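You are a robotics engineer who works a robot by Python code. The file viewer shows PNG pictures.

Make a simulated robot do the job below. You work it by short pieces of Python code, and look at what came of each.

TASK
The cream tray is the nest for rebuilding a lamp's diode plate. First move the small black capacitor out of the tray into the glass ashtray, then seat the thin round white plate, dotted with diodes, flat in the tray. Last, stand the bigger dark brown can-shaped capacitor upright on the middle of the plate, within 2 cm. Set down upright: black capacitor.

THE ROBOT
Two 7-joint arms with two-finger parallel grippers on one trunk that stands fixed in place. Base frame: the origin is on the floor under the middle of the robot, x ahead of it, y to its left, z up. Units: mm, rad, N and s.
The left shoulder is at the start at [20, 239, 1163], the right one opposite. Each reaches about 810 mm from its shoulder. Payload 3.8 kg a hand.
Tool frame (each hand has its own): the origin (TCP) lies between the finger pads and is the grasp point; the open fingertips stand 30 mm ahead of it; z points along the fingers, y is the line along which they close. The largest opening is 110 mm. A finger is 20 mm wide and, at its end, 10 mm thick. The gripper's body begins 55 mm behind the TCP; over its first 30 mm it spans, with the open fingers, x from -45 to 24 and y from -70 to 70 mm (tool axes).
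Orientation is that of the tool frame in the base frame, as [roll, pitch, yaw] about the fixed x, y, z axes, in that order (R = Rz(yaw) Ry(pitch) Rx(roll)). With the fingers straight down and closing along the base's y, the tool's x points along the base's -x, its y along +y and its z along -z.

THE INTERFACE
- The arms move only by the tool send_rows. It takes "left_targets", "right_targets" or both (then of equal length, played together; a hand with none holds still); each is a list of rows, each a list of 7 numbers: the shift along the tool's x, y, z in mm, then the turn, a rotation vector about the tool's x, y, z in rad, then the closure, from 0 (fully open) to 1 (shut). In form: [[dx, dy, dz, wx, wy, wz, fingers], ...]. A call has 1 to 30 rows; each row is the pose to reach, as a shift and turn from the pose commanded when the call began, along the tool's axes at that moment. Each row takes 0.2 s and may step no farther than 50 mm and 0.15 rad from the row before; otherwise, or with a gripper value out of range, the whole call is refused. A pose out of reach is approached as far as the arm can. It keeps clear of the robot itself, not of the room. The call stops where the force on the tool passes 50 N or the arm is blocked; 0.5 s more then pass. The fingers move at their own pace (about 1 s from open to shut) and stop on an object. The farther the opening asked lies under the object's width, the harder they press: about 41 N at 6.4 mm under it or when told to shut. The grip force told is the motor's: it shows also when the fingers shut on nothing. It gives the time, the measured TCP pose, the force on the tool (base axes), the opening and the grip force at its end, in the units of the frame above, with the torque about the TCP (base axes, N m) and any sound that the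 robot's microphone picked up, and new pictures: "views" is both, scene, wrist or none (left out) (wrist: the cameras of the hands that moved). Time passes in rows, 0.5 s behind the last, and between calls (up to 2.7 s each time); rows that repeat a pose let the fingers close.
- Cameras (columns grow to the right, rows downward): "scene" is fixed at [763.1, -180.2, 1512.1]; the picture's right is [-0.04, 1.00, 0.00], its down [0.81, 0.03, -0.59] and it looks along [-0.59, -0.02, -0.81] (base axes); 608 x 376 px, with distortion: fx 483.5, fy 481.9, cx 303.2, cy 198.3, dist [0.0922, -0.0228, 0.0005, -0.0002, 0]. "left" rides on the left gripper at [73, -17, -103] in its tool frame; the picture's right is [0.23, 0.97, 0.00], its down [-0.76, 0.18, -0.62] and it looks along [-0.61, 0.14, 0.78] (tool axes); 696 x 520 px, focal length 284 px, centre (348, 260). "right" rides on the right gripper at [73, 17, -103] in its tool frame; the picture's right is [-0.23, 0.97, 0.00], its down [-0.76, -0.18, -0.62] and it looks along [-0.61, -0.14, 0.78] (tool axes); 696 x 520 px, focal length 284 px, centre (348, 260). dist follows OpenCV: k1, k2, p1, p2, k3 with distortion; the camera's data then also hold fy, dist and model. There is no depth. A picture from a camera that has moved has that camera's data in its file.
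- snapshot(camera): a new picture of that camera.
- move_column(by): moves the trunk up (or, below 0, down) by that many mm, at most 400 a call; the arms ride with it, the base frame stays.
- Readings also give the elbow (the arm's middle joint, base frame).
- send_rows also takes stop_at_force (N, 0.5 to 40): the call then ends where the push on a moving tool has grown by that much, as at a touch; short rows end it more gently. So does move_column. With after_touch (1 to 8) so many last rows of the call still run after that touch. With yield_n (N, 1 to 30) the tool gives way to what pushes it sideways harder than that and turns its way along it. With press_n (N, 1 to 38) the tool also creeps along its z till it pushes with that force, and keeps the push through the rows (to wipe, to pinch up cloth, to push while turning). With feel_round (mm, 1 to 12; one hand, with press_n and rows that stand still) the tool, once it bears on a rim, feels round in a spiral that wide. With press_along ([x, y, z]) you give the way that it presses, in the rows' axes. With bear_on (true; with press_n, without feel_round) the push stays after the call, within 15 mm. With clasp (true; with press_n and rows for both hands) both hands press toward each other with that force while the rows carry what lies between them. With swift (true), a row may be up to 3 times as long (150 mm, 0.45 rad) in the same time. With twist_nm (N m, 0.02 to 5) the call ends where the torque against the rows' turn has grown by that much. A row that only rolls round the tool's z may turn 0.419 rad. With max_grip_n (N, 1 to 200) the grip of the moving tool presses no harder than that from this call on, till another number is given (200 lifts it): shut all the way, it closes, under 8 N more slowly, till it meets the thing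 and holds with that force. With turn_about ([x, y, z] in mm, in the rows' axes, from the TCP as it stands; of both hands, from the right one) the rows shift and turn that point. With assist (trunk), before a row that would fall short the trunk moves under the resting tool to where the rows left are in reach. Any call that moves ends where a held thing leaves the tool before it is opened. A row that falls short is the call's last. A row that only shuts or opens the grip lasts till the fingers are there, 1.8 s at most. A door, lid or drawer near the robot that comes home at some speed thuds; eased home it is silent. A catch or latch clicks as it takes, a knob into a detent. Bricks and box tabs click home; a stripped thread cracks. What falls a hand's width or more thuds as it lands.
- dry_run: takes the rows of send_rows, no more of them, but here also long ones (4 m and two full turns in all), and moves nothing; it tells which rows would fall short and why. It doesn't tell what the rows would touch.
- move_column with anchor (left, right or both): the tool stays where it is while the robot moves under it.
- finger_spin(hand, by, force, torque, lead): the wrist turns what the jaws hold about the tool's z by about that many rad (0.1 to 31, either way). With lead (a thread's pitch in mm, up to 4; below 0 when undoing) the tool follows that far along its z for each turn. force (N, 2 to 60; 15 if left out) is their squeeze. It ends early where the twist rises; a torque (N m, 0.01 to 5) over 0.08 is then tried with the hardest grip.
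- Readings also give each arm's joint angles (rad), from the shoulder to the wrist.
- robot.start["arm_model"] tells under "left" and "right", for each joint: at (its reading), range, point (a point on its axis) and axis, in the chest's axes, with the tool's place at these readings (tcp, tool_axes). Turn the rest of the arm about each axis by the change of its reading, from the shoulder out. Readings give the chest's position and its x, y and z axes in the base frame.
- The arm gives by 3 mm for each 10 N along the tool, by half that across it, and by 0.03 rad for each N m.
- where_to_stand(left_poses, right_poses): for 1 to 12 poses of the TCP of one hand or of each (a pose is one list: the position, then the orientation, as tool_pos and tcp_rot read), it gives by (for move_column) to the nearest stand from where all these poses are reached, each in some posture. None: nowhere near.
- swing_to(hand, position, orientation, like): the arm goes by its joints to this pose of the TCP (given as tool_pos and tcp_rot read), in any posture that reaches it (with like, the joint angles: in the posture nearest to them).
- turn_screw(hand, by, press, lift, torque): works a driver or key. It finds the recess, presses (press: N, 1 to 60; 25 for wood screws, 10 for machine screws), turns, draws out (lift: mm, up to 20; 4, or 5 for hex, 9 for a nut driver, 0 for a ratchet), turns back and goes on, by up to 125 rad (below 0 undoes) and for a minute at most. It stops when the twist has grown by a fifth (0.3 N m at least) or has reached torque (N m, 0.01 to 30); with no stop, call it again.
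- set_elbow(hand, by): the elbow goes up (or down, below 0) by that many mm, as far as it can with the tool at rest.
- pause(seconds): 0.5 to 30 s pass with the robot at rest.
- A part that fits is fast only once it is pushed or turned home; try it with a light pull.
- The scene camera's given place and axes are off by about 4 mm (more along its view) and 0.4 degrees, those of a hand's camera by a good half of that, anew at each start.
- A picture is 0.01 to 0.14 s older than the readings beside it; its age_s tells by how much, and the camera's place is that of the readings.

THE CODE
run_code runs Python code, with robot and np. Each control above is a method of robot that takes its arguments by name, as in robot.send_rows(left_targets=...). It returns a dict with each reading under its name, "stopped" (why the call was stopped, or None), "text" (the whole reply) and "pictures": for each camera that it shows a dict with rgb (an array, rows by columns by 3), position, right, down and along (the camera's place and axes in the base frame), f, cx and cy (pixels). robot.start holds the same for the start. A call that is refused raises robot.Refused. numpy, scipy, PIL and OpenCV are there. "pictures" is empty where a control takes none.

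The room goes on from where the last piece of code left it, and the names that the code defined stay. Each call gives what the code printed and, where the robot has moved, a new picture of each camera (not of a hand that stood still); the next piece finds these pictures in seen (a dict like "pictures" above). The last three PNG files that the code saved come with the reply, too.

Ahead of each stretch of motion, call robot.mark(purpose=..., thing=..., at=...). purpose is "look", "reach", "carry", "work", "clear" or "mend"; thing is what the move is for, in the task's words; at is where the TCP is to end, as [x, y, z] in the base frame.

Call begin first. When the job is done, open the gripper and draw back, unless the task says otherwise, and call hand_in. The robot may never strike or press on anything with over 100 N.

Request:
begin()

```text
The code runs in /workdir/runs/start0.
t: 0.0
left_tool_pos: [448.0, 19.0, 1039.1]
left_tcp_rot: [3.141, -0.001, 3.141]
left_force: [-0.2, -0.7, 0.3]
left_moment: [-0.01, 0.04, 0.03]
left_finger_gap: 109.8
left_gripper_force: 0.0
left_joint angles: [1.541, 0.248, -1.328, 1.552, -1.606, 1.806, -1.847]
left_elbow: [339.1, 288.0, 1157.7]
right_tool_pos: [421.4, -404.4, 1071.2]
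right_tcp_rot: [-3.14, -0.001, -3.141]
right_force: [0.5, 0.6, 0.4]
right_moment: [-0.01, 0.01, -0.02]
right_finger_gap: 110.1
right_gripper_force: 0.1
right_joint angles: [1.274, 1.134, -0.874, 1.745, -1.628, 2.011, -2.59]
right_elbow: [174.5, -522.4, 1134.5]
trunk travel left (down, up): [-260.0, 310.0]
chest position: [0.1, -0.1, 1162.8]
chest axes: [[1.0, -0.0002, 0.0], [0.0002, 1.0, 0.0], [0.0, 0.0, 1.0]]
at 0 s; pictures: scene, right, left
```

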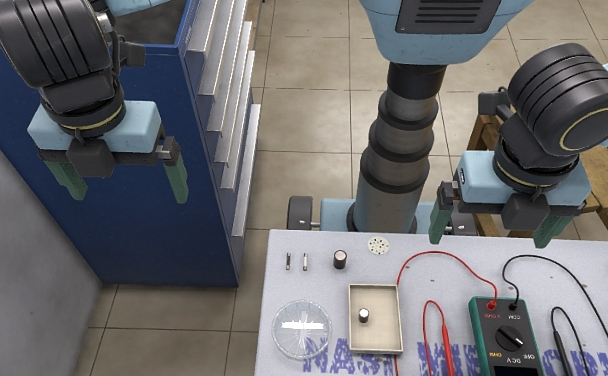

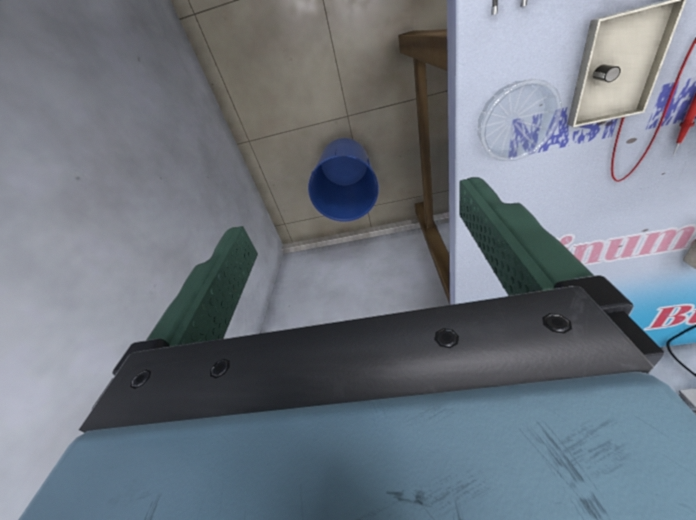

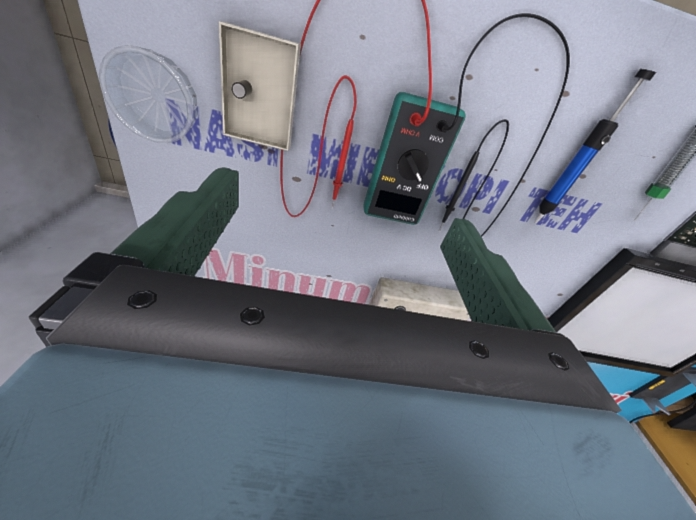

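```python
from PIL import Image
import cv2
S=robot.start
print(S.keys())
for k,p in S['pictures'].items():
    print(k,{a:(b if a!='rgb' else b.shape) for a,b in p.items()})
print(S['arm_model'])
def crop(p,box,s,name):
    im=Image.fromarray(p['rgb']).crop(box); im=im.resize((im.width*s,im.height*s),Image.BICUBIC); im.save(name)
P=S['pictures']
crop(P['scene'],(260,220,440,376),6,'a.png')
crop(P['left'],(90,0,330,180),5,'b.png')
crop(P['right'],(460,0,696,180),5,'c.png')
```

```text
dict_keys(['stopped', 'text', 't', 'left_tool_pos', 'left_tcp_rot', 'left_force', 'left_moment', 'left_finger_gap', 'left_gripper_force', 'left_joint angles', 'left_elbow', 'right_tool_pos', 'right_tcp_rot', 'right_force', 'right_moment', 'right_finger_gap', 'right_gripper_force', 'right_joint angles', 'right_elbow', 'trunk travel left (down, up)', 'chest position', 'chest axes', 'pictures', 'arm_model'])
scene {'position': array([ 763.1, -180.2, 1512.1]), 'right': array([-0.0381,  0.9993,  0.    ]), 'down': array([ 0.806 ,  0.0308, -0.5911]), 'along': array([-0.5906, -0.0225, -0.8066]), 'f': 483.5, 'cx': 303.2, 'cy': 198.3, 'fy': 481.9, 'dist': array([ 0.0922, -0.0228,  0.0005, -0.0002,  0.    ]), 'model': 'radial', 'age_s': 0.073, 'rgb': (376, 608, 3)}
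right {'position': array([ 348.9, -388.9, 1173.8]), 'right': array([ 2.266e-01,  9.740e-01, -4.000e-04]), 'down': array([ 0.7618, -0.177 ,  0.6231]), 'along': array([ 0.6068, -0.1414, -0.7821]), 'f': 284.5, 'cx': 348.0, 'cy': 260.0, 'age_s': 0.034, 'rgb': (520, 696, 3)}
left {'position': array([ 374.1,    3.7, 1141.3]), 'right': array([-2.268e-01,  9.739e-01,  3.000e-04]), 'down': array([0.7622, 0.1774, 0.6227]), 'along': array([ 0.6063,  0.1415, -0.7825]), 'f': 284.5, 'cx': 348.0, 'cy': 260.0, 'age_s': 0.013, 'rgb': (520, 696, 3)}
{'left': {'at': [1.54113, 0.24801, -1.32837, 1.5509, -1.605, 1.80572, -1.84638], 'range': [[-1.15192, 2.96706], [-0.40143, 2.56563], [-2.56563, 2.56563], [0.03491, 2.51327], [-2.86234, 2.86234], [-2.00713, 2.00713], [-3.00197, 3.00197]], 'point': [[20.0, 169.8, 0.0], [20.0, 238.8, 0.0], [113.7, 262.6, -2.8], [339.7, 290.1, -2.4], [393.4, 208.8, 18.8], [446.9, 19.4, 65.8], [446.9, 19.4, 10.8]], 'axis': [[0.0, -1.0, 0.0], [0.0296, 0.0, 0.9996], [-0.969, -0.2455, 0.0287], [0.0302, -0.2328, -0.9721], [-0.2645, 0.936, -0.2323], [0.9623, 0.272, 0.0], [0.0002, -0.0004, 1.0]], 'slides': [False, False, False, False, False, False, False], 'tcp': [446.9, 19.5, -124.2], 'tool_axes': [[-1.0, 0.0002, 0.0002], [0.0002, 1.0, 0.0004], [-0.0002, 0.0004, -1.0]]}, 'right': {'at': [1.27392, 1.13516, -0.87511, 1.74463, -1.62822, 2.00992, -2.5892], 'range': [[-1.15192, 2.96706], [-0.40143, 2.56563], [-2.56563, 2.56563], [0.03491, 2.51327], [-2.86234, 2.86234], [-2.00713, 2.00713], [-3.00197, 3.00197]], 'point': [[20.0, -169.8, 0.0], [20.0, -238.8, 0.0], [59.0, -326.5, -11.9], [175.4, -521.5, -27.7], [264.8, -500.9, 11.2], [420.7, -404.6, 97.2], [420.7, -404.7, 42.2]], 'axis': [[0.0, -1.0, 0.0], [-0.2925, 0.0, -0.9563], [0.4036, -0.9066, -0.1234], [-0.3312, -0.2705,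 0.904], [0.7702, 0.4759, 0.4246], [-0.5251, 0.851, -0.0012], [0.0001, -0.0013, -1.0]], 'slides': [False, False, False, False, False, False, False], 'tcp': [420.7, -404.9, -92.8], 'tool_axes': [[-1.0, -0.0005, -0.0001], [-0.0005, 1.0, -0.0013], [0.0001, -0.0013, -1.0]]}}
at 0 s; pictures: a.png, b.png, c.png
```

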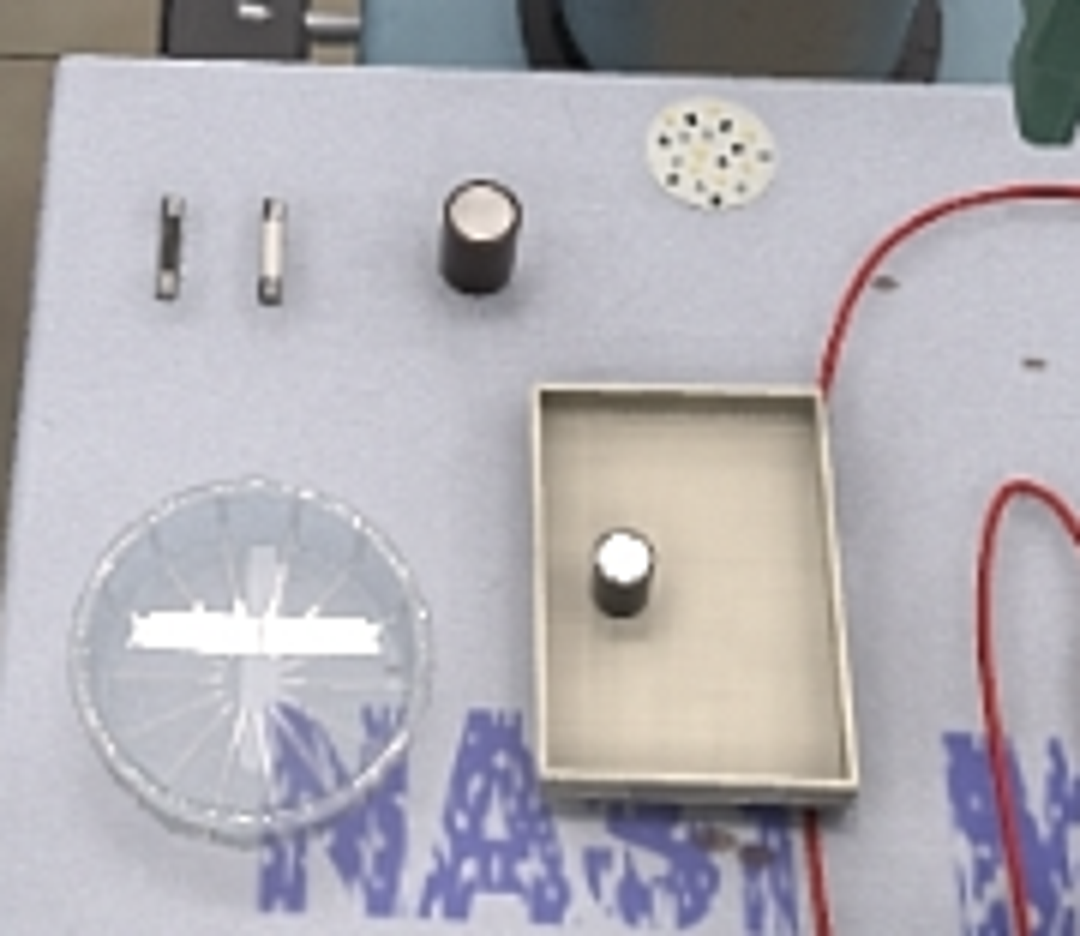

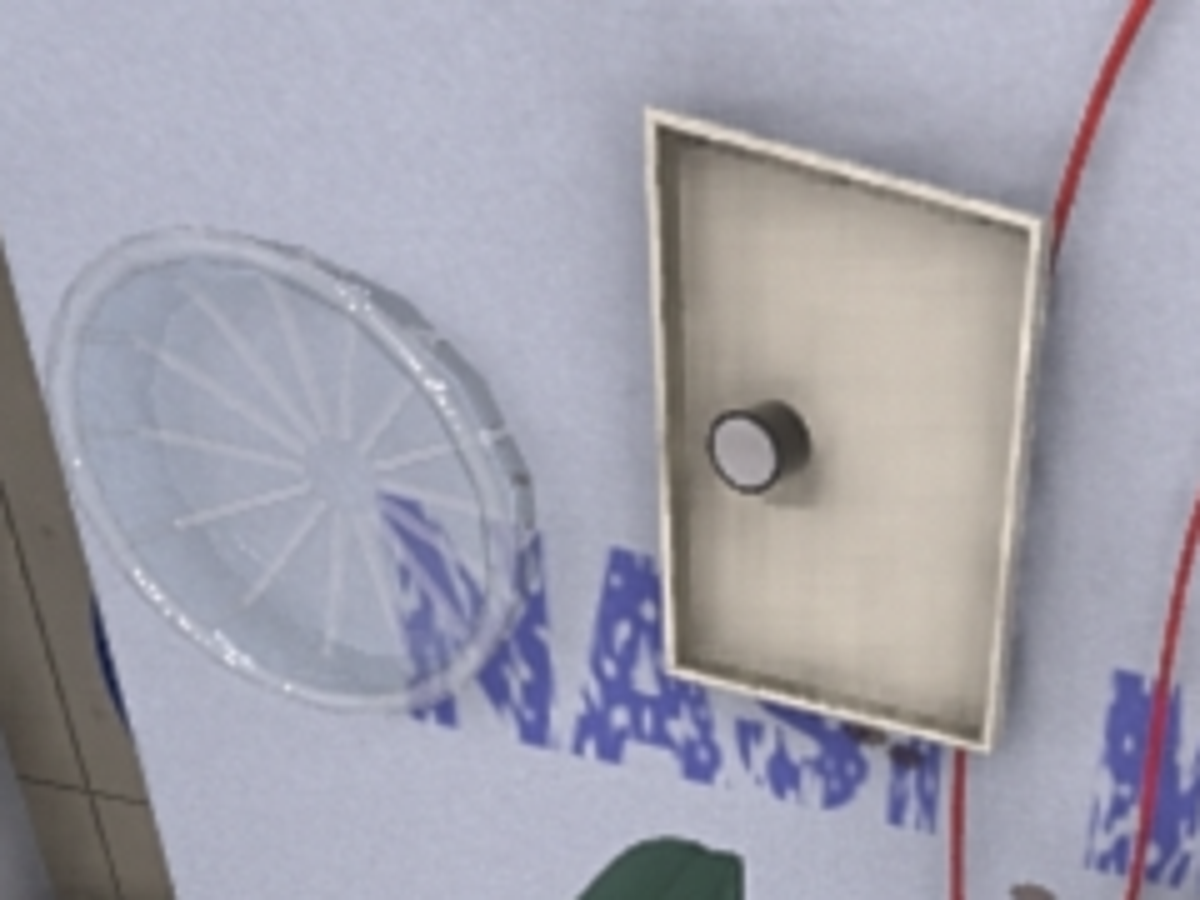

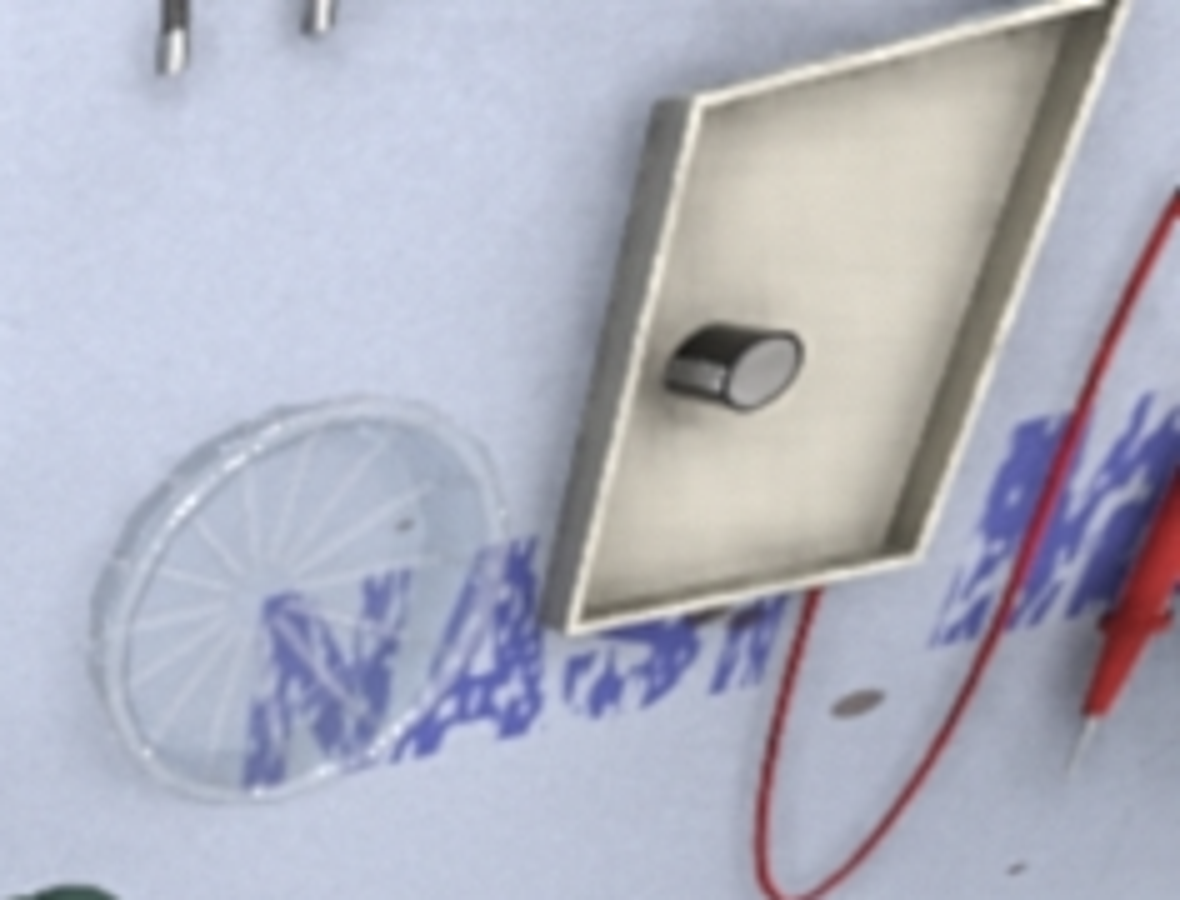

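```python
from scipy.spatial.transform import Rotation as Rot
def ray(p,u,v):
    if 'dist' in p:
        K=np.array([[p['f'],0,p['cx']],[0,p['fy'],p['cy']],[0,0,1]])
        x,y=cv2.undistortPoints(np.array([[[u,v]]],float),K,p['dist'])[0,0]
    else: x,y=(u-p['cx'])/p['f'],(v-p['cy'])/p['f']
    d=p['along']+x*p['right']+y*p['down']
    return np.array(p['position'],float),d/np.linalg.norm(d)
def proj(p,X):
    X=np.atleast_2d(X)-p['position']
    c=np.stack([X@p['right'],X@p['down'],X@p['along']],1)
    if 'dist' in p:
        K=np.array([[p['f'],0,p['cx']],[0,p['fy'],p['cy']],[0,0,1]])
        return cv2.projectPoints(c,np.zeros(3),np.zeros(3),K,p['dist'])[0][:,0]
    return c[:,:2]/c[:,2:]*p['f']+[p['cx'],p['cy']]
def tri(rs):
    A=np.zeros((3,3));b=np.zeros(3)
    for o,d in rs:
        M=np.eye(3)-np.outer(d,d);A+=M;b+=M@o
    X=np.linalg.solve(A,b)
    return X.round(1),[round(float(np.linalg.norm(np.cross(X-o,d))),1) for o,d in rs]
def onz(r,z):
    o,d=r; return (o+d*(z-o[2])/d[2]).round(1)
sc=lambda u,v: ray(P['scene'],260+u/6-.5,220+v/6-.5)
le=lambda u,v: ray(P['left'],90+u/5-.5,v/5-.5)
ri=lambda u,v: ray(P['right'],460+u/5-.5,v/5-.5)
print('black top',tri([sc(624,556),le(744,450),ri(764,369)]))
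print('tray near right',tri([sc(535,387),le(650,112),ri(697,99)]))
print('tray near left',tri([sc(820,393),le(1040,222),ri(1125,-3)]))
print('tray far left',tri([sc(854,782),le(990,745),ri(920,558)]))
print('tray far right',tri([sc(544,774),le(672,672),ri(572,629)]))
print('N corner',tri([sc(262,910),le(415,730),ri(245,788)]))
print('A top',tri([sc(470,711),le(612,548),ri(480,550)]))
print('fuse1 end',tri([sc(167,295),ri(172,68)]))
print('fuse2 end',tri([sc(270,300),ri(318,28)]))
print('ash ctr',tri([sc(260,680),le(340,470),ri(262,605)]))
print('stain',tri([le(1032,893),ri(858,703)]))
```

```text
black top (array([450.2, -99.7, 784. ]), [3.1, 3.4, 2.9])
tray near right (array([ 396.5, -121. ,  772. ]), [3.0, 2.9, 2.7])
tray near left (array([397.2, -42.9, 776.2]), [2.9, 3.8, 3.6])
tray far left (array([504.5, -42.8, 776. ]), [2.7, 3.9, 3.5])
tray far right (array([ 504.9, -121. ,  772.5]), [3.0, 3.1, 3.0])
N corner (array([ 537.5, -191.9,  758. ]), [3.1, 1.2, 2.3])
A top (array([ 484. , -139.1,  757.6]), [3.3, 3.2, 3.5])
fuse1 end (array([ 366.6, -225.4,  757.8]), [3.1, 3.1])
fuse2 end (array([ 367. , -195.1,  757.8]), [2.8, 2.8])
ash ctr (array([ 480.8, -196.1,  765.4]), [4.5, 4.7, 5.4])
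stain (array([548.2, -31.5, 758.7]), [3.4, 3.4])
at 0 s; pictures: none, as the robot has not moved
```

```python
for z in (753,757,761):
    print(z,'plate',onz(sc(711,153),z+1),[onz(sc(*q),z+1) for q in [(646,152),(777,155),(711,96),(712,210)]])
    print('  edge',[onz(sc(*q),z) for q in [(60,58),(500,70),(1000,86),(5,620)]])
    print('  brown base front',onz(sc(478,295),z))
for z in (780,785,790,795): print(z,'brown top',onz(sc(483,210),z),onz(sc(443,212),z),onz(sc(522,212),z))
print('black',onz(sc(593,556),784),onz(sc(655,556),784),onz(sc(622,617),759),onz(sc(624,556),784))
for z in (770,775,780,785):
    print(z,'ash')
    for f,pts in ((sc,[(70,660),(432,650),(255,478),(245,835)]),(le,[(50,360),(190,228),(515,560),(370,712),(130,575),(430,370)]),(ri,[(110,650),(350,398),(505,510),(250,800),(180,500)])):
        Q=np.array([onz(f(*q),z) for q in pts])[:,:2]
        A=np.c_[2*Q,np.ones(len(Q))];s=np.linalg.lstsq(A,(Q**2).sum(1),rcond=None)[0]
        print('   ',s[:2].round(1),np.sqrt(s[2]+s[:2]@s[:2]).round(1))
imgs=[robot.snapshot(camera='scene')['pictures']['scene']['rgb'].astype(float) for i in range(8)]
av=np.mean(imgs,0).astype(np.uint8)
scene0=dict(P['scene']);scene0['rgb']=av
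crop(scene0,(325,225,405,285),14,'a.png')
crop(scene0,(268,275,413,370),8,'b.png')
```

```text
753 plate [307.9 -62.1 754. ] [array([308.3, -81.6, 754. ]), array([307.8, -42.3, 754. ]), array([287.6, -60.9, 754. ]), array([327.6, -62.8, 754. ])]
  edge [array([ 280.9, -261.2,  753. ]), array([ 280.1, -125.1,  753. ]), array([279.7,  27.3, 753. ]), array([ 461.7, -261.4,  753. ])]
  brown base front [ 358.3 -132.5  753. ]
757 plate [310.3 -62.7 758. ] [array([310.7, -82.1, 758. ]), array([310.2, -43. , 758. ]), array([290.1, -61.6, 758. ]), array([329.9, -63.5, 758. ])]
  edge [array([ 283.5, -260.8,  757. ]), array([ 282.7, -125.4,  757. ]), array([282.3,  26.2, 757. ]), array([ 463.3, -261. ,  757. ])]
  brown base front [ 360.4 -132.7  757. ]
761 plate [312.7 -63.3 762. ] [array([313.1, -82.6, 762. ]), array([312.6, -43.8, 762. ]), array([292.6, -62.2, 762. ]), array([332.2, -64.1, 762. ])]
  edge [array([ 286. , -260.4,  761. ]), array([ 285.2, -125.7,  761. ]), array([284.8,  25.1, 761. ]), array([ 464.9, -260.6,  761. ])]
  brown base front [ 362.6 -133.   761. ]
780 brown top [ 345.2 -132.5  780. ] [ 346.3 -144.   780. ] [ 345.4 -121.3  780. ]
785 brown top [ 348.1 -132.9  785. ] [ 349.2 -144.3  785. ] [ 348.3 -121.7  785. ]
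790 brown top [ 350.9 -133.2  790. ] [ 352.  -144.5  790. ] [ 351.1 -122.1  790. ]
795 brown top [ 353.8 -133.5  795. ] [ 354.9 -144.8  795. ] [ 354.  -122.5  795. ]
black [ 450.6 -104.7  784. ] [449.9 -88.4 784. ] [456.8 -94.9 759. ] [450.3 -96.6 784. ]
770 ash
    [ 474.1 -194.2] 47.9
    [ 482.8 -207.3] 48.4
    [ 488.8 -190.4] 48.5
775 ash
    [ 476. -194.] 47.6
    [ 481.3 -204.5] 47.7
    [ 487.  -192.9] 47.9
780 ash
    [ 478.  -193.9] 47.3
    [ 479.9 -201.6] 47.1
    [ 485.3 -195.3] 47.3
785 ash
    [ 479.9 -193.8] 47.0
    [ 478.4 -198.8] 46.4
    [ 483.6 -197.8] 46.7
at 0 s; pictures: a.png, b.png
```

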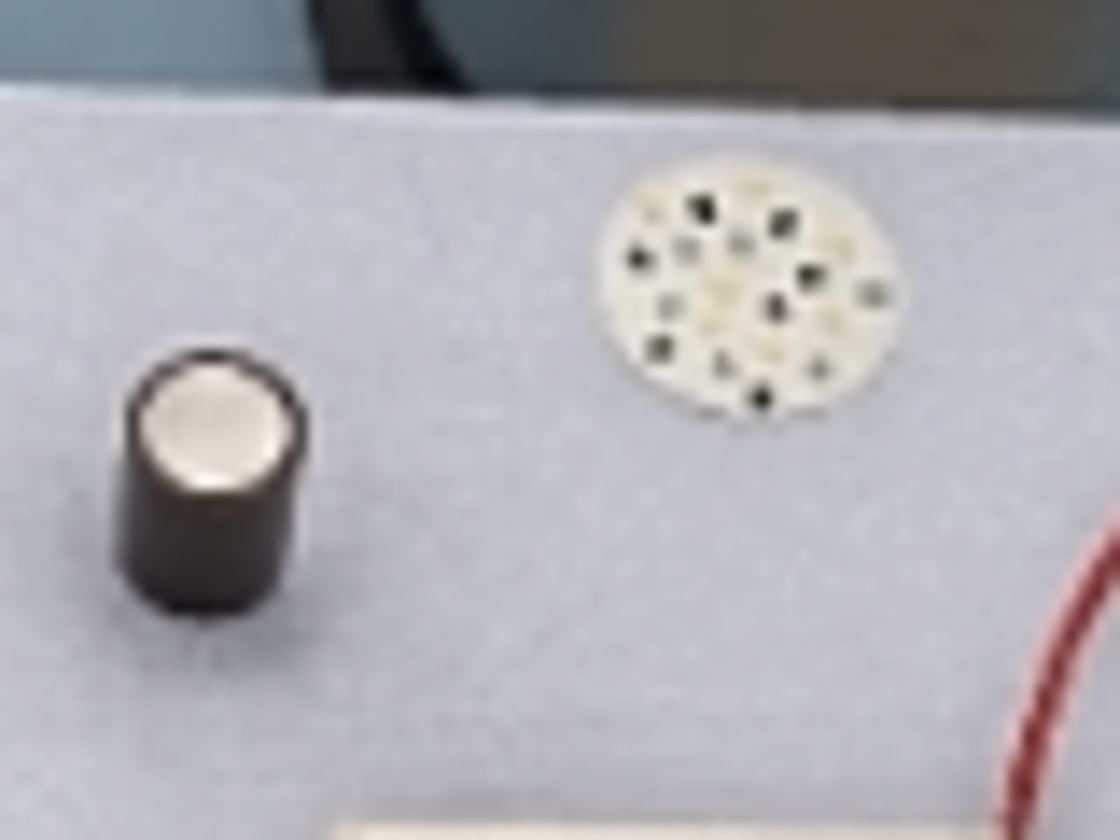

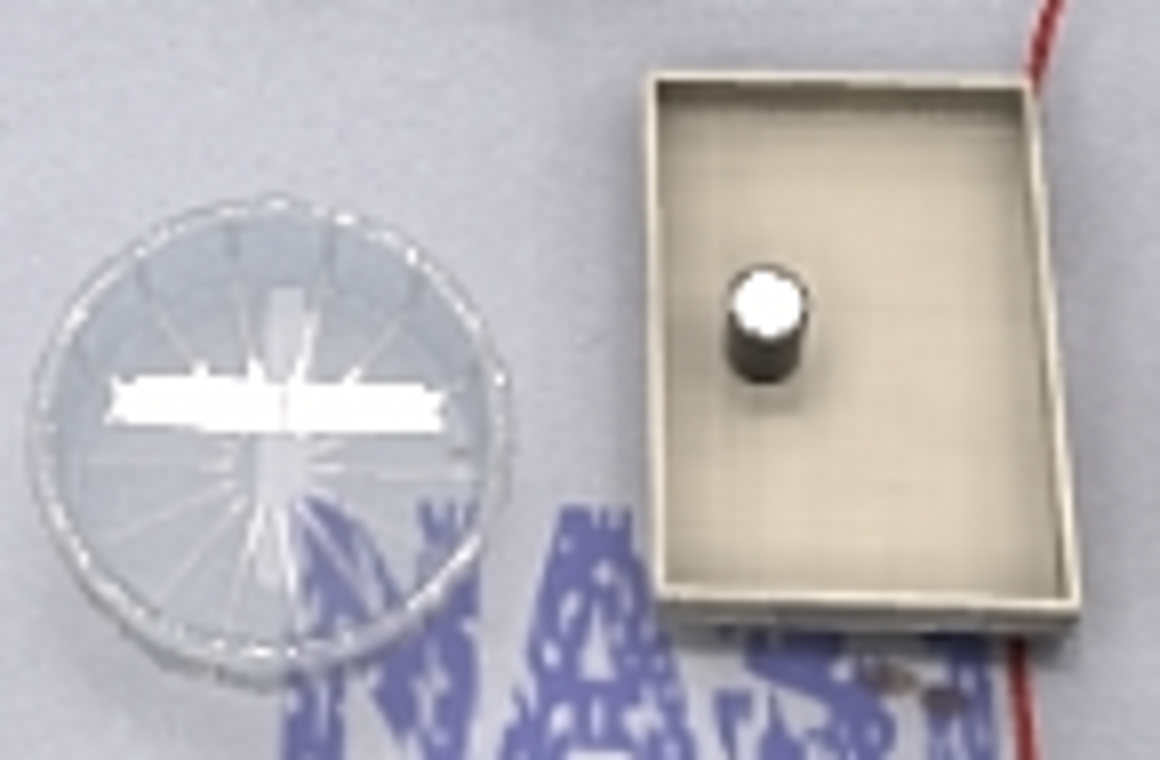

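```python
last=dict(S)
def Rof(r): return Rot.from_euler('xyz',r)
def down(yaw_deg,tilt=None):
    R=Rot.from_euler('z',yaw_deg,degrees=True)*Rot.from_matrix(np.diag([-1.,1,-1]))
    return R if tilt is None else Rot.from_rotvec(tilt)*R
def pose(h): return np.array(last[h+'_tool_pos'],float),Rof(last[h+'_tcp_rot'])
clos=lambda gap: float(np.clip(1-gap/110,0,1))
def prof(n,r=0.3):
    t=(np.arange(n)+.5)/n
    v=np.minimum(1,np.minimum(t,1-t)/r); v=np.sin(v*np.pi/2)
    return np.cumsum(v)/v.sum()
def mkrows(h,pts,R1,c0,c1,n,start=None):
    # Bezier path through control points pts (last = goal)
    p0,R0=start or pose(h)
    C=np.array([p0]+[np.array(q,float) for q in pts]);T=np.linspace(0,1,400)
    B=np.repeat(C[None],400,0)
    while B.shape[1]>1: B=B[:,:-1]*(1-T)[:,None,None]+B[:,1:]*T[:,None,None]
    B=B[:,0];L=np.r_[0,np.cumsum(np.linalg.norm(np.diff(B,axis=0),axis=1))]+T*1e-6
    w=(R0.inv()*R1).as_rotvec() if R1 is not None else np.zeros(3)
    rows=[]
    for s in prof(n):
        q=np.array([np.interp(s*L[-1],L,B[:,i]) for i in range(3)])
        rows.append([*map(float,R0.inv().apply(q-p0)),*map(float,w*s),float(np.clip(c0+(c1-c0)*s,0,1))])
    return rows
def send(**k):
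    global last
    r=robot.send_rows(**k); last={**last,**r}
    print({a:r[a] for a in ('stopped','t','right_tool_pos','right_tcp_rot','right_force','right_moment','right_finger_gap','right_gripper_force') if a in r})
    ex=[l for l in r['text'].split('\n') if not l.startswith(('left_','right_','t:','chest','trunk'))]
    if ex: print(ex)
    return r
rr=mkrows('right',[(440,-130,980),(450,-98,850)],down(-90),0,clos(40),15)
lr=mkrows('left',[(440,150,1045)],None,0,0,7); lr+= [lr[-1]]*8
print(robot.dry_run(right_targets=rr)['text'])
print(robot.dry_run(right_targets=rr,left_targets=lr)['text'])
ps=[[*p,*down(-90).as_euler('xyz')] for p in [(450,-98,795),(480,-196,800),(310,-63,787),(350,-133,800)]]
print(robot.where_to_stand(right_poses=ps)['text'])
```

```text
every row is in reach
every row is in reach
by: 0.0
at 0 s; pictures: scene
```

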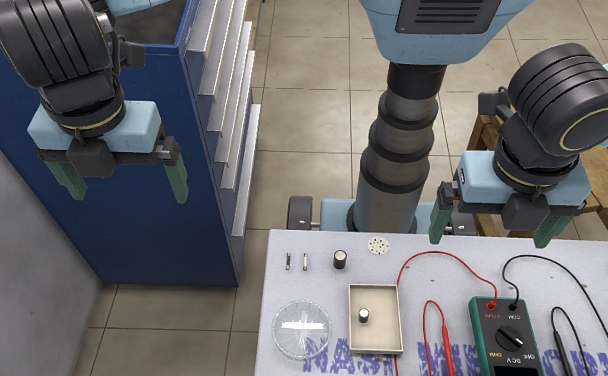

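```python
robot.mark(purpose='reach',thing='small black capacitor',at=[450,-98,850])
r=send(right_targets=rr,left_targets=lr,views='both')
V1=r['pictures'];print(r['text'])
```

```text
{'stopped': None, 't': 3.5, 'right_tool_pos': [449.4, -96.2, 849.0], 'right_tcp_rot': [3.138, 0.003, 1.572], 'right_force': [0.3, 0.1, -0.1], 'right_moment': [-0.01, 0.0, 0.01], 'right_finger_gap': 41.1, 'right_gripper_force': 0.0}
["left joints allow a turn about the tool's z of: [0.873, -4.887]", "right joints allow a turn about the tool's z of: [3.665, -2.618]"]
t: 3.5
left_tool_pos: [438.5, 149.6, 1045.3]
left_tcp_rot: [3.141, -0.001, 3.141]
left_force: [0.0, -1.1, -0.2]
left_moment: [-0.02, -0.05, -0.03]
left_finger_gap: 109.8
left_gripper_force: 0.0
left_joint angles: [1.599, 0.634, -1.375, 1.792, -1.501, 1.773, -1.976]
left_elbow: [296.2, 401.9, 1175.2]
right_tool_pos: [449.4, -96.2, 849.0]
right_tcp_rot: [3.138, 0.003, 1.572]
right_force: [0.3, 0.1, -0.1]
right_moment: [-0.01, 0.0, 0.01]
right_finger_gap: 41.1
right_gripper_force: 0.0
right_joint angles: [1.152, 0.456, -1.377, 1.63, -1.946, 1.595, -0.44]
right_elbow: [299.1, -356.2, 1040.8]
left joints allow a turn about the tool's z of: [0.873, -4.887]
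right joints allow a turn about the tool's z of: [3.665, -2.618]
trunk travel left (down, up): [-260.0, 310.0]
chest position: [-0.4, 0.6, 1161.0]
chest axes: [[1.0, 0.0, 0.0001], [0.0, 1.0, 0.0], [-0.0001, 0.0, 1.0]]
at 3 s; pictures: scene, right, left
```

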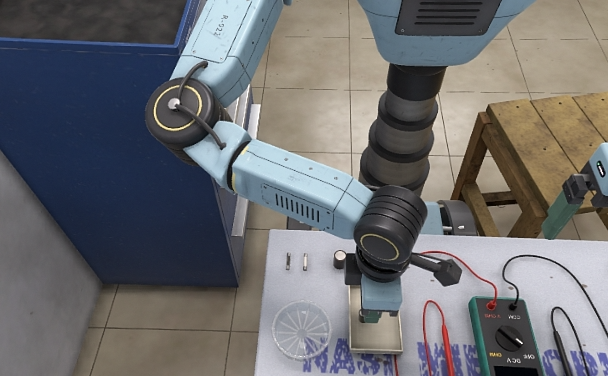

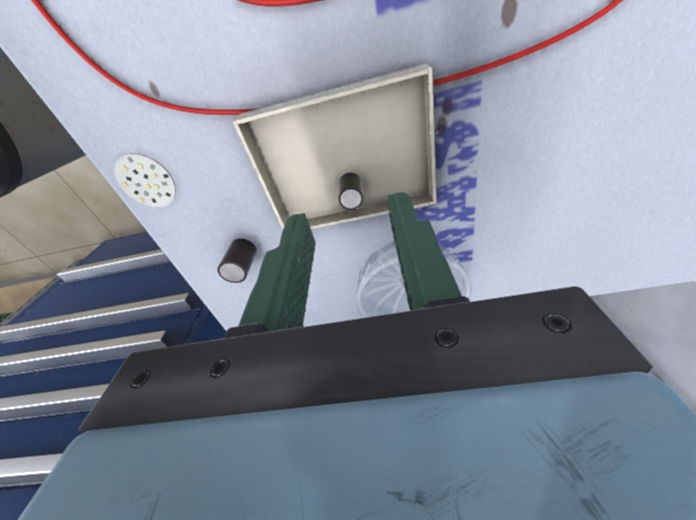

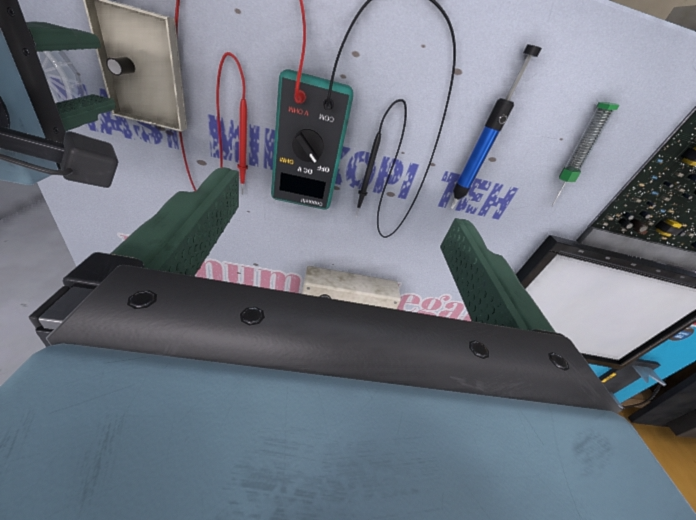

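```python
def snap(cam,n=4):
    ps=[robot.snapshot(camera=cam)['pictures'][cam] for i in range(n)]
    p=dict(ps[-1]);p['rgb']=np.mean([q['rgb'].astype(float) for q in ps],0).astype(np.uint8);return p
R1=snap('right');L1=snap('left');S1=snap('scene')
print({a:b for a,b in R1.items() if a!='rgb'})
crop(R1,(220,50,480,250),5,'a.png')
crop(R1,(100,135,280,300),6,'b.png')
crop(L1,(20,0,220,150),6,'c.png')
```

```text
{'position': array([467.8, -24.6, 952.4]), 'right': array([ 0.9738, -0.2273,  0.0023]), 'down': array([-0.1788, -0.7596,  0.6253]), 'along': array([-0.1404, -0.6094, -0.7804]), 'f': 284.5, 'cx': 348.0, 'cy': 260.0, 'age_s': 0.034}
at 3 s; pictures: a.png, b.png, c.png
```

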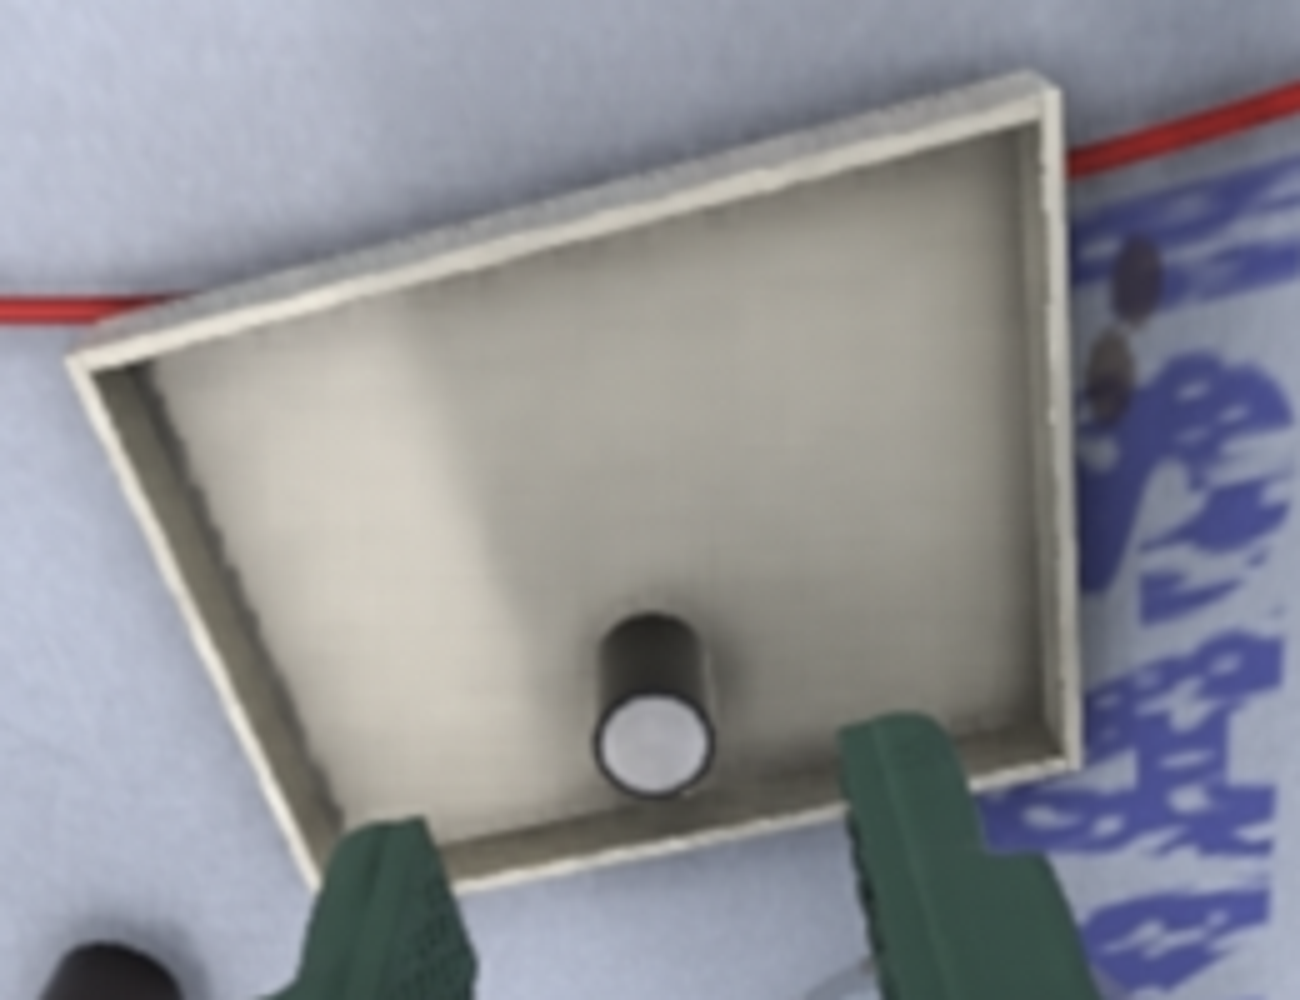

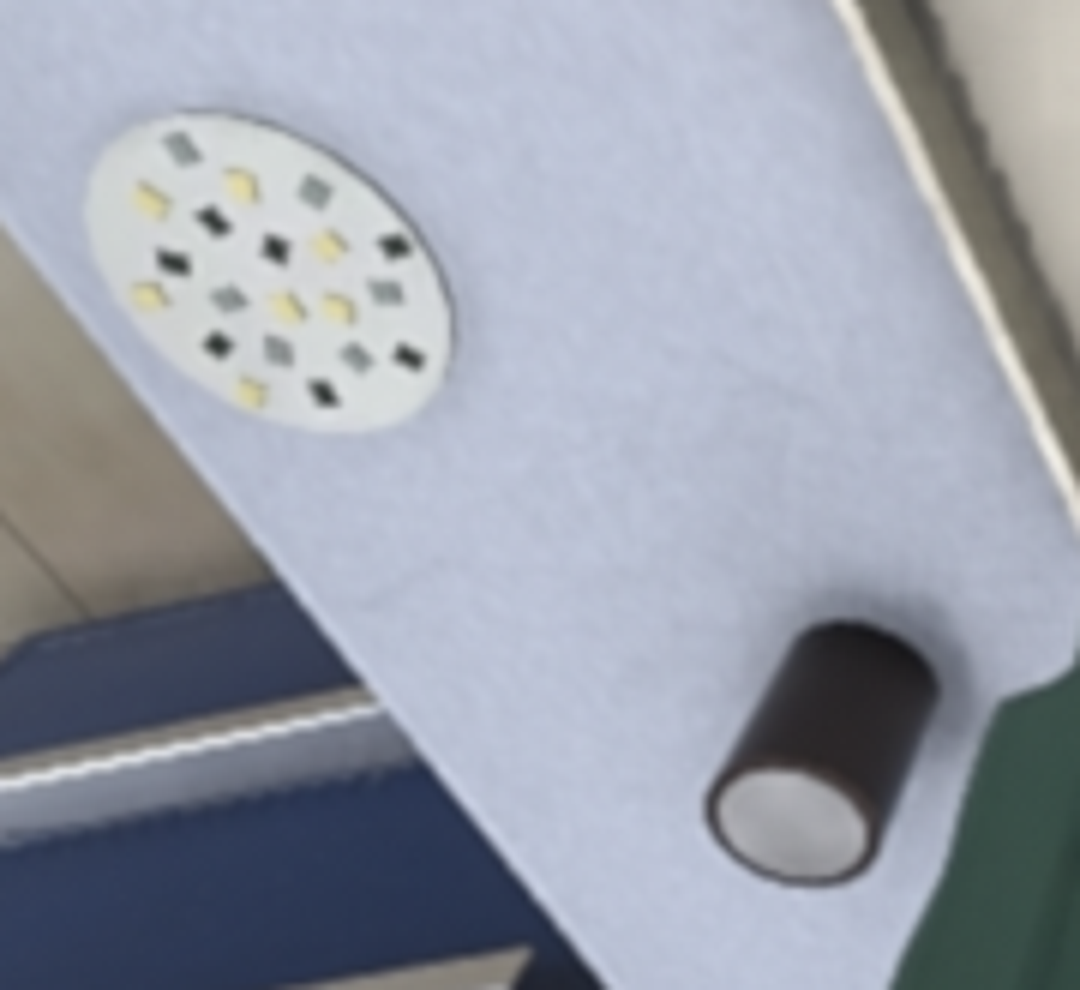

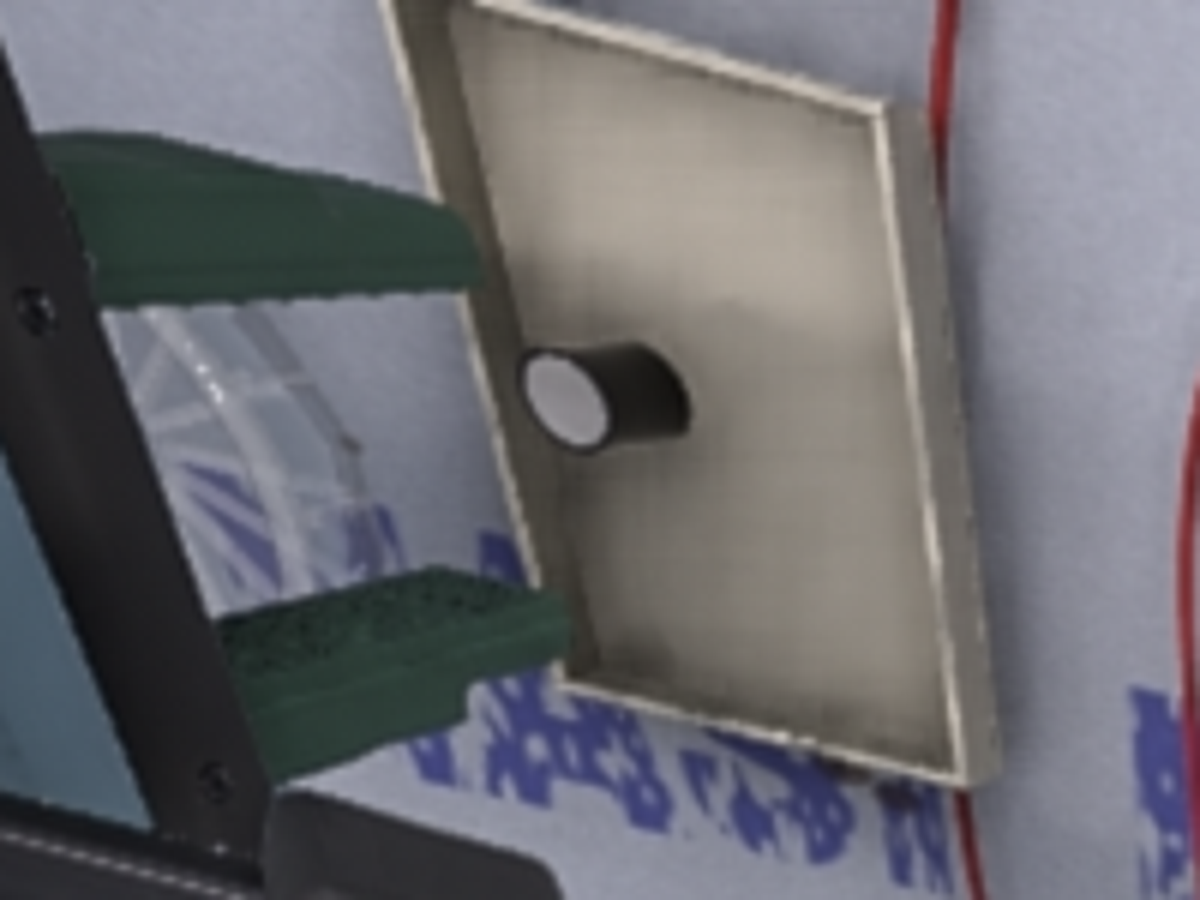

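```python
from scipy.optimize import least_squares
def px(x0,y0,s): return lambda u,v:(x0+u/s-.5,y0+v/s-.5)
views={'s':('scene',P['scene']),'l0':('left',P['left']),'r0':('right',P['right']),'r1':('right',R1),'l1':('left',L1)}
a_s=px(260,220,6);a_s2=px(325,225,14);a_l=px(90,0,5);a_r=px(460,0,5);b_r=px(220,50,5);b_r2=px(100,135,6);b_l=px(20,0,6)
obs={
'black':{'s':a_s(624,556),'l0':a_l(744,450),'r0':a_r(764,369),'r1':b_r(654,745),'l1':b_l(566,401)},
'tNR':{'s':a_s(535,387),'l0':a_l(651,114),'r0':a_r(697,99)},
'tNL':{'s':a_s(820,393),'l0':a_l(1038,223),'r1':b_r(80,364),'l1':b_l(879,107)},
'tFL':{'s':a_s(854,782),'l0':a_l(988,744),'r0':a_r(920,558),'r1':b_r(1050,104),'l1':b_l(960,779)},
'tFR':{'s':a_s(544,774),'l0':a_l(672,672),'r0':a_r(572,629),'r1':b_r(1073,762),'l1':b_l(560,684)},
'Atop':{'s':a_s(470,711),'l0':a_l(612,548),'r0':a_r(480,550),'l1':b_l(480,533)},
'N':{'s':a_s(262,910),'l0':a_l(415,730),'r0':a_r(245,788)},
'brown':{'s':a_s2(216,424),'r1':b_r2(793,822)},
'd1':{'s':a_s2(761,398),'r1':b_r2(396,245)},
'd2':{'s':a_s2(659,348),'r1':b_r2(408,357)},
'd3':{'s':a_s2(702,209),'r1':b_r2(218,345)},
'd4':{'s':a_s2(810,275),'r1':b_r2(213,221)},
'stain':{'l0':a_l(1032,895),'r0':a_r(858,703),'r1':(509.5,11)},
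}
def adj(p,d):
    q=dict(p);M=np.stack([p['right'],p['down'],p['along']],1)
    q['position']=p['position']+M@d[:3];M=M@Rot.from_rotvec(d[3:]).as_matrix()
    q['right'],q['down'],q['along']=M.T;return q
ci={'scene':0,'left':1,'right':2}
def bundle(extra=None):
    names=list(obs);X0=np.array([tri([ray(views[v][1],*uv) for v,uv in obs[n].items()])[0] for n in names])
    def res(x):
        D=x[:18].reshape(3,6);X=x[18:].reshape(-1,3);o=[]
        cam={v:adj(p,D[ci[c]]) for v,(c,p) in views.items()}
        for n,Q in zip(names,X):
            for v,uv in obs[n].items(): o+=list((proj(cam[v],Q)[0]-uv)/0.4)
        for i,(a,b) in enumerate([(4,.007),(2.3,.004),(2.3,.004)]): o+=list(D[i,:3]/a)+list(D[i,3:]/b)
        if extra: o+=extra(cam,dict(zip(names,X)))
        return np.array(o)
    s=least_squares(res,np.r_[np.zeros(18),X0.ravel()],x_scale='jac')
    D=s.x[:18].reshape(3,6);X=dict(zip(names,s.x[18:].reshape(-1,3)))
    print('rms',np.sqrt((s.fun**2).mean()).round(2));print(D.round(4))
    for n in names: print(n,X[n].round(1))
    return D,X
np.set_printoptions(suppress=True)
D,X=bundle()
p1,Rr1=pose('right')
for nm,c in (('raw',R1),('adj',adj(R1,D[2]))):
  for uv in (b_r(422,817),b_r(838,732)):
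    o,d=ray(c,*uv);o=Rr1.inv().apply(o-p1);d=Rr1.inv().apply(d);print(nm,onz((o,d),30))
```

```text
rms 0.68
[[-2.3862  0.0294  1.6018  0.0003 -0.007  -0.0036]
 [-4.2607  2.9237 -0.0148 -0.0007 -0.      0.0023]
 [-0.9215 -1.5514  0.5554 -0.0028  0.0033 -0.0029]]
black [ 450.6 -104.3  786.8]
tNR [ 397.3 -125.6  774.4]
tNL [397.2 -48.4 778.1]
tFL [504.  -48.  779.9]
tFR [ 504.6 -125.2  775.7]
Atop [ 484.2 -143.5  760.7]
N [ 537.7 -195.3  761.3]
brown [ 351.1 -141.3  790. ]
d1 [328.2 -71.1 762. ]
d2 [321.4 -83.6 762.4]
d3 [300.4 -77.1 762.4]
d4 [309.8 -64.  762. ]
stain [548.1 -34.2 762.3]
raw [  4.  -21.2  30. ]
raw [ 3.7 23.2 30. ]
adj [  5.1 -21.3  30. ]
adj [ 5.  22.7 30. ]
at 3 s; pictures: none, as the robot has not moved
```

```python
def overlay(p,box,s,polys,name):
    im=np.array(Image.fromarray(p['rgb']).crop(box).resize(((box[2]-box[0])*s,(box[3]-box[1])*s),Image.BICUBIC))
    im=(255*(im/255.)**0.7).astype(np.uint8)
    for Q,col in polys:
        uv=((proj(p,np.array(Q,float))+.5-box[:2])*s).round().astype(np.int32)
        cv2.polylines(im,[uv],False,col,1,cv2.LINE_AA)
    Image.fromarray(im).save(name)
def fingers(p,R,g):
    o=[]
    for sg in(-1,1):
        y=sg*g/2
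        o.append((p+R.apply([[10,y,-40],[10,y,30],[-10,y,30],[-10,y,-40]]),(255,0,0)))
        o.append((p+R.apply([[10,y,0],[-10,y,0]]),(255,255,0)))
    return o
overlay(adj(R1,D[2]),(240,160,480,340),5,fingers(p1,Rr1,41.1),'a.png')
overlay(adj(L1,D[1]),(20,0,180,140),7,fingers(p1,Rr1,41.1),'b.png')
p0=np.array(S['right_tool_pos']);R0=Rof(S['right_tcp_rot'])
overlay(adj(scene0,D[0]),(30,120,210,220),7,fingers(p0,R0,110),'c.png')
for nm,a,b in (('raw',R1,L1),('adj',adj(R1,D[2]),adj(L1,D[1]))):
    for u,w in ((b_r(422,817),b_l(484,285)),(b_r(838,732),b_l(565,592)),(b_r(654,745),b_l(566,401))):
        Q,e=tri([ray(a,*u),ray(b,*w)]);print(nm,Q,Rr1.inv().apply(Q-p1).round(1),e)
    print(onz(ray(a,*b_r(654,745)),785))
```

```text
raw [427.5 -93.  813.8] [  3.3 -22.   35.1] [1.8, 1.8]
raw [474.  -98.8 803.6] [-2.5 24.4 45.5] [1.6, 1.6]
raw [ 450.1 -110.3  773.6] [-13.9   0.4  75.4] [1.6, 1.6]
[ 450.6 -106.3  785. ]
adj [429.4 -89.2 822.8] [  7.1 -20.1  26.1] [0.0, 0.0]
adj [472.3 -90.  821.1] [ 6.3 22.8 28. ] [0.3, 0.3]
adj [ 450.7 -104.1  787.3] [-7.7  1.1 61.7] [0.1, 0.1]
[ 450.4 -105.3  785. ]
at 3 s; pictures: a.png, b.png, c.png
```

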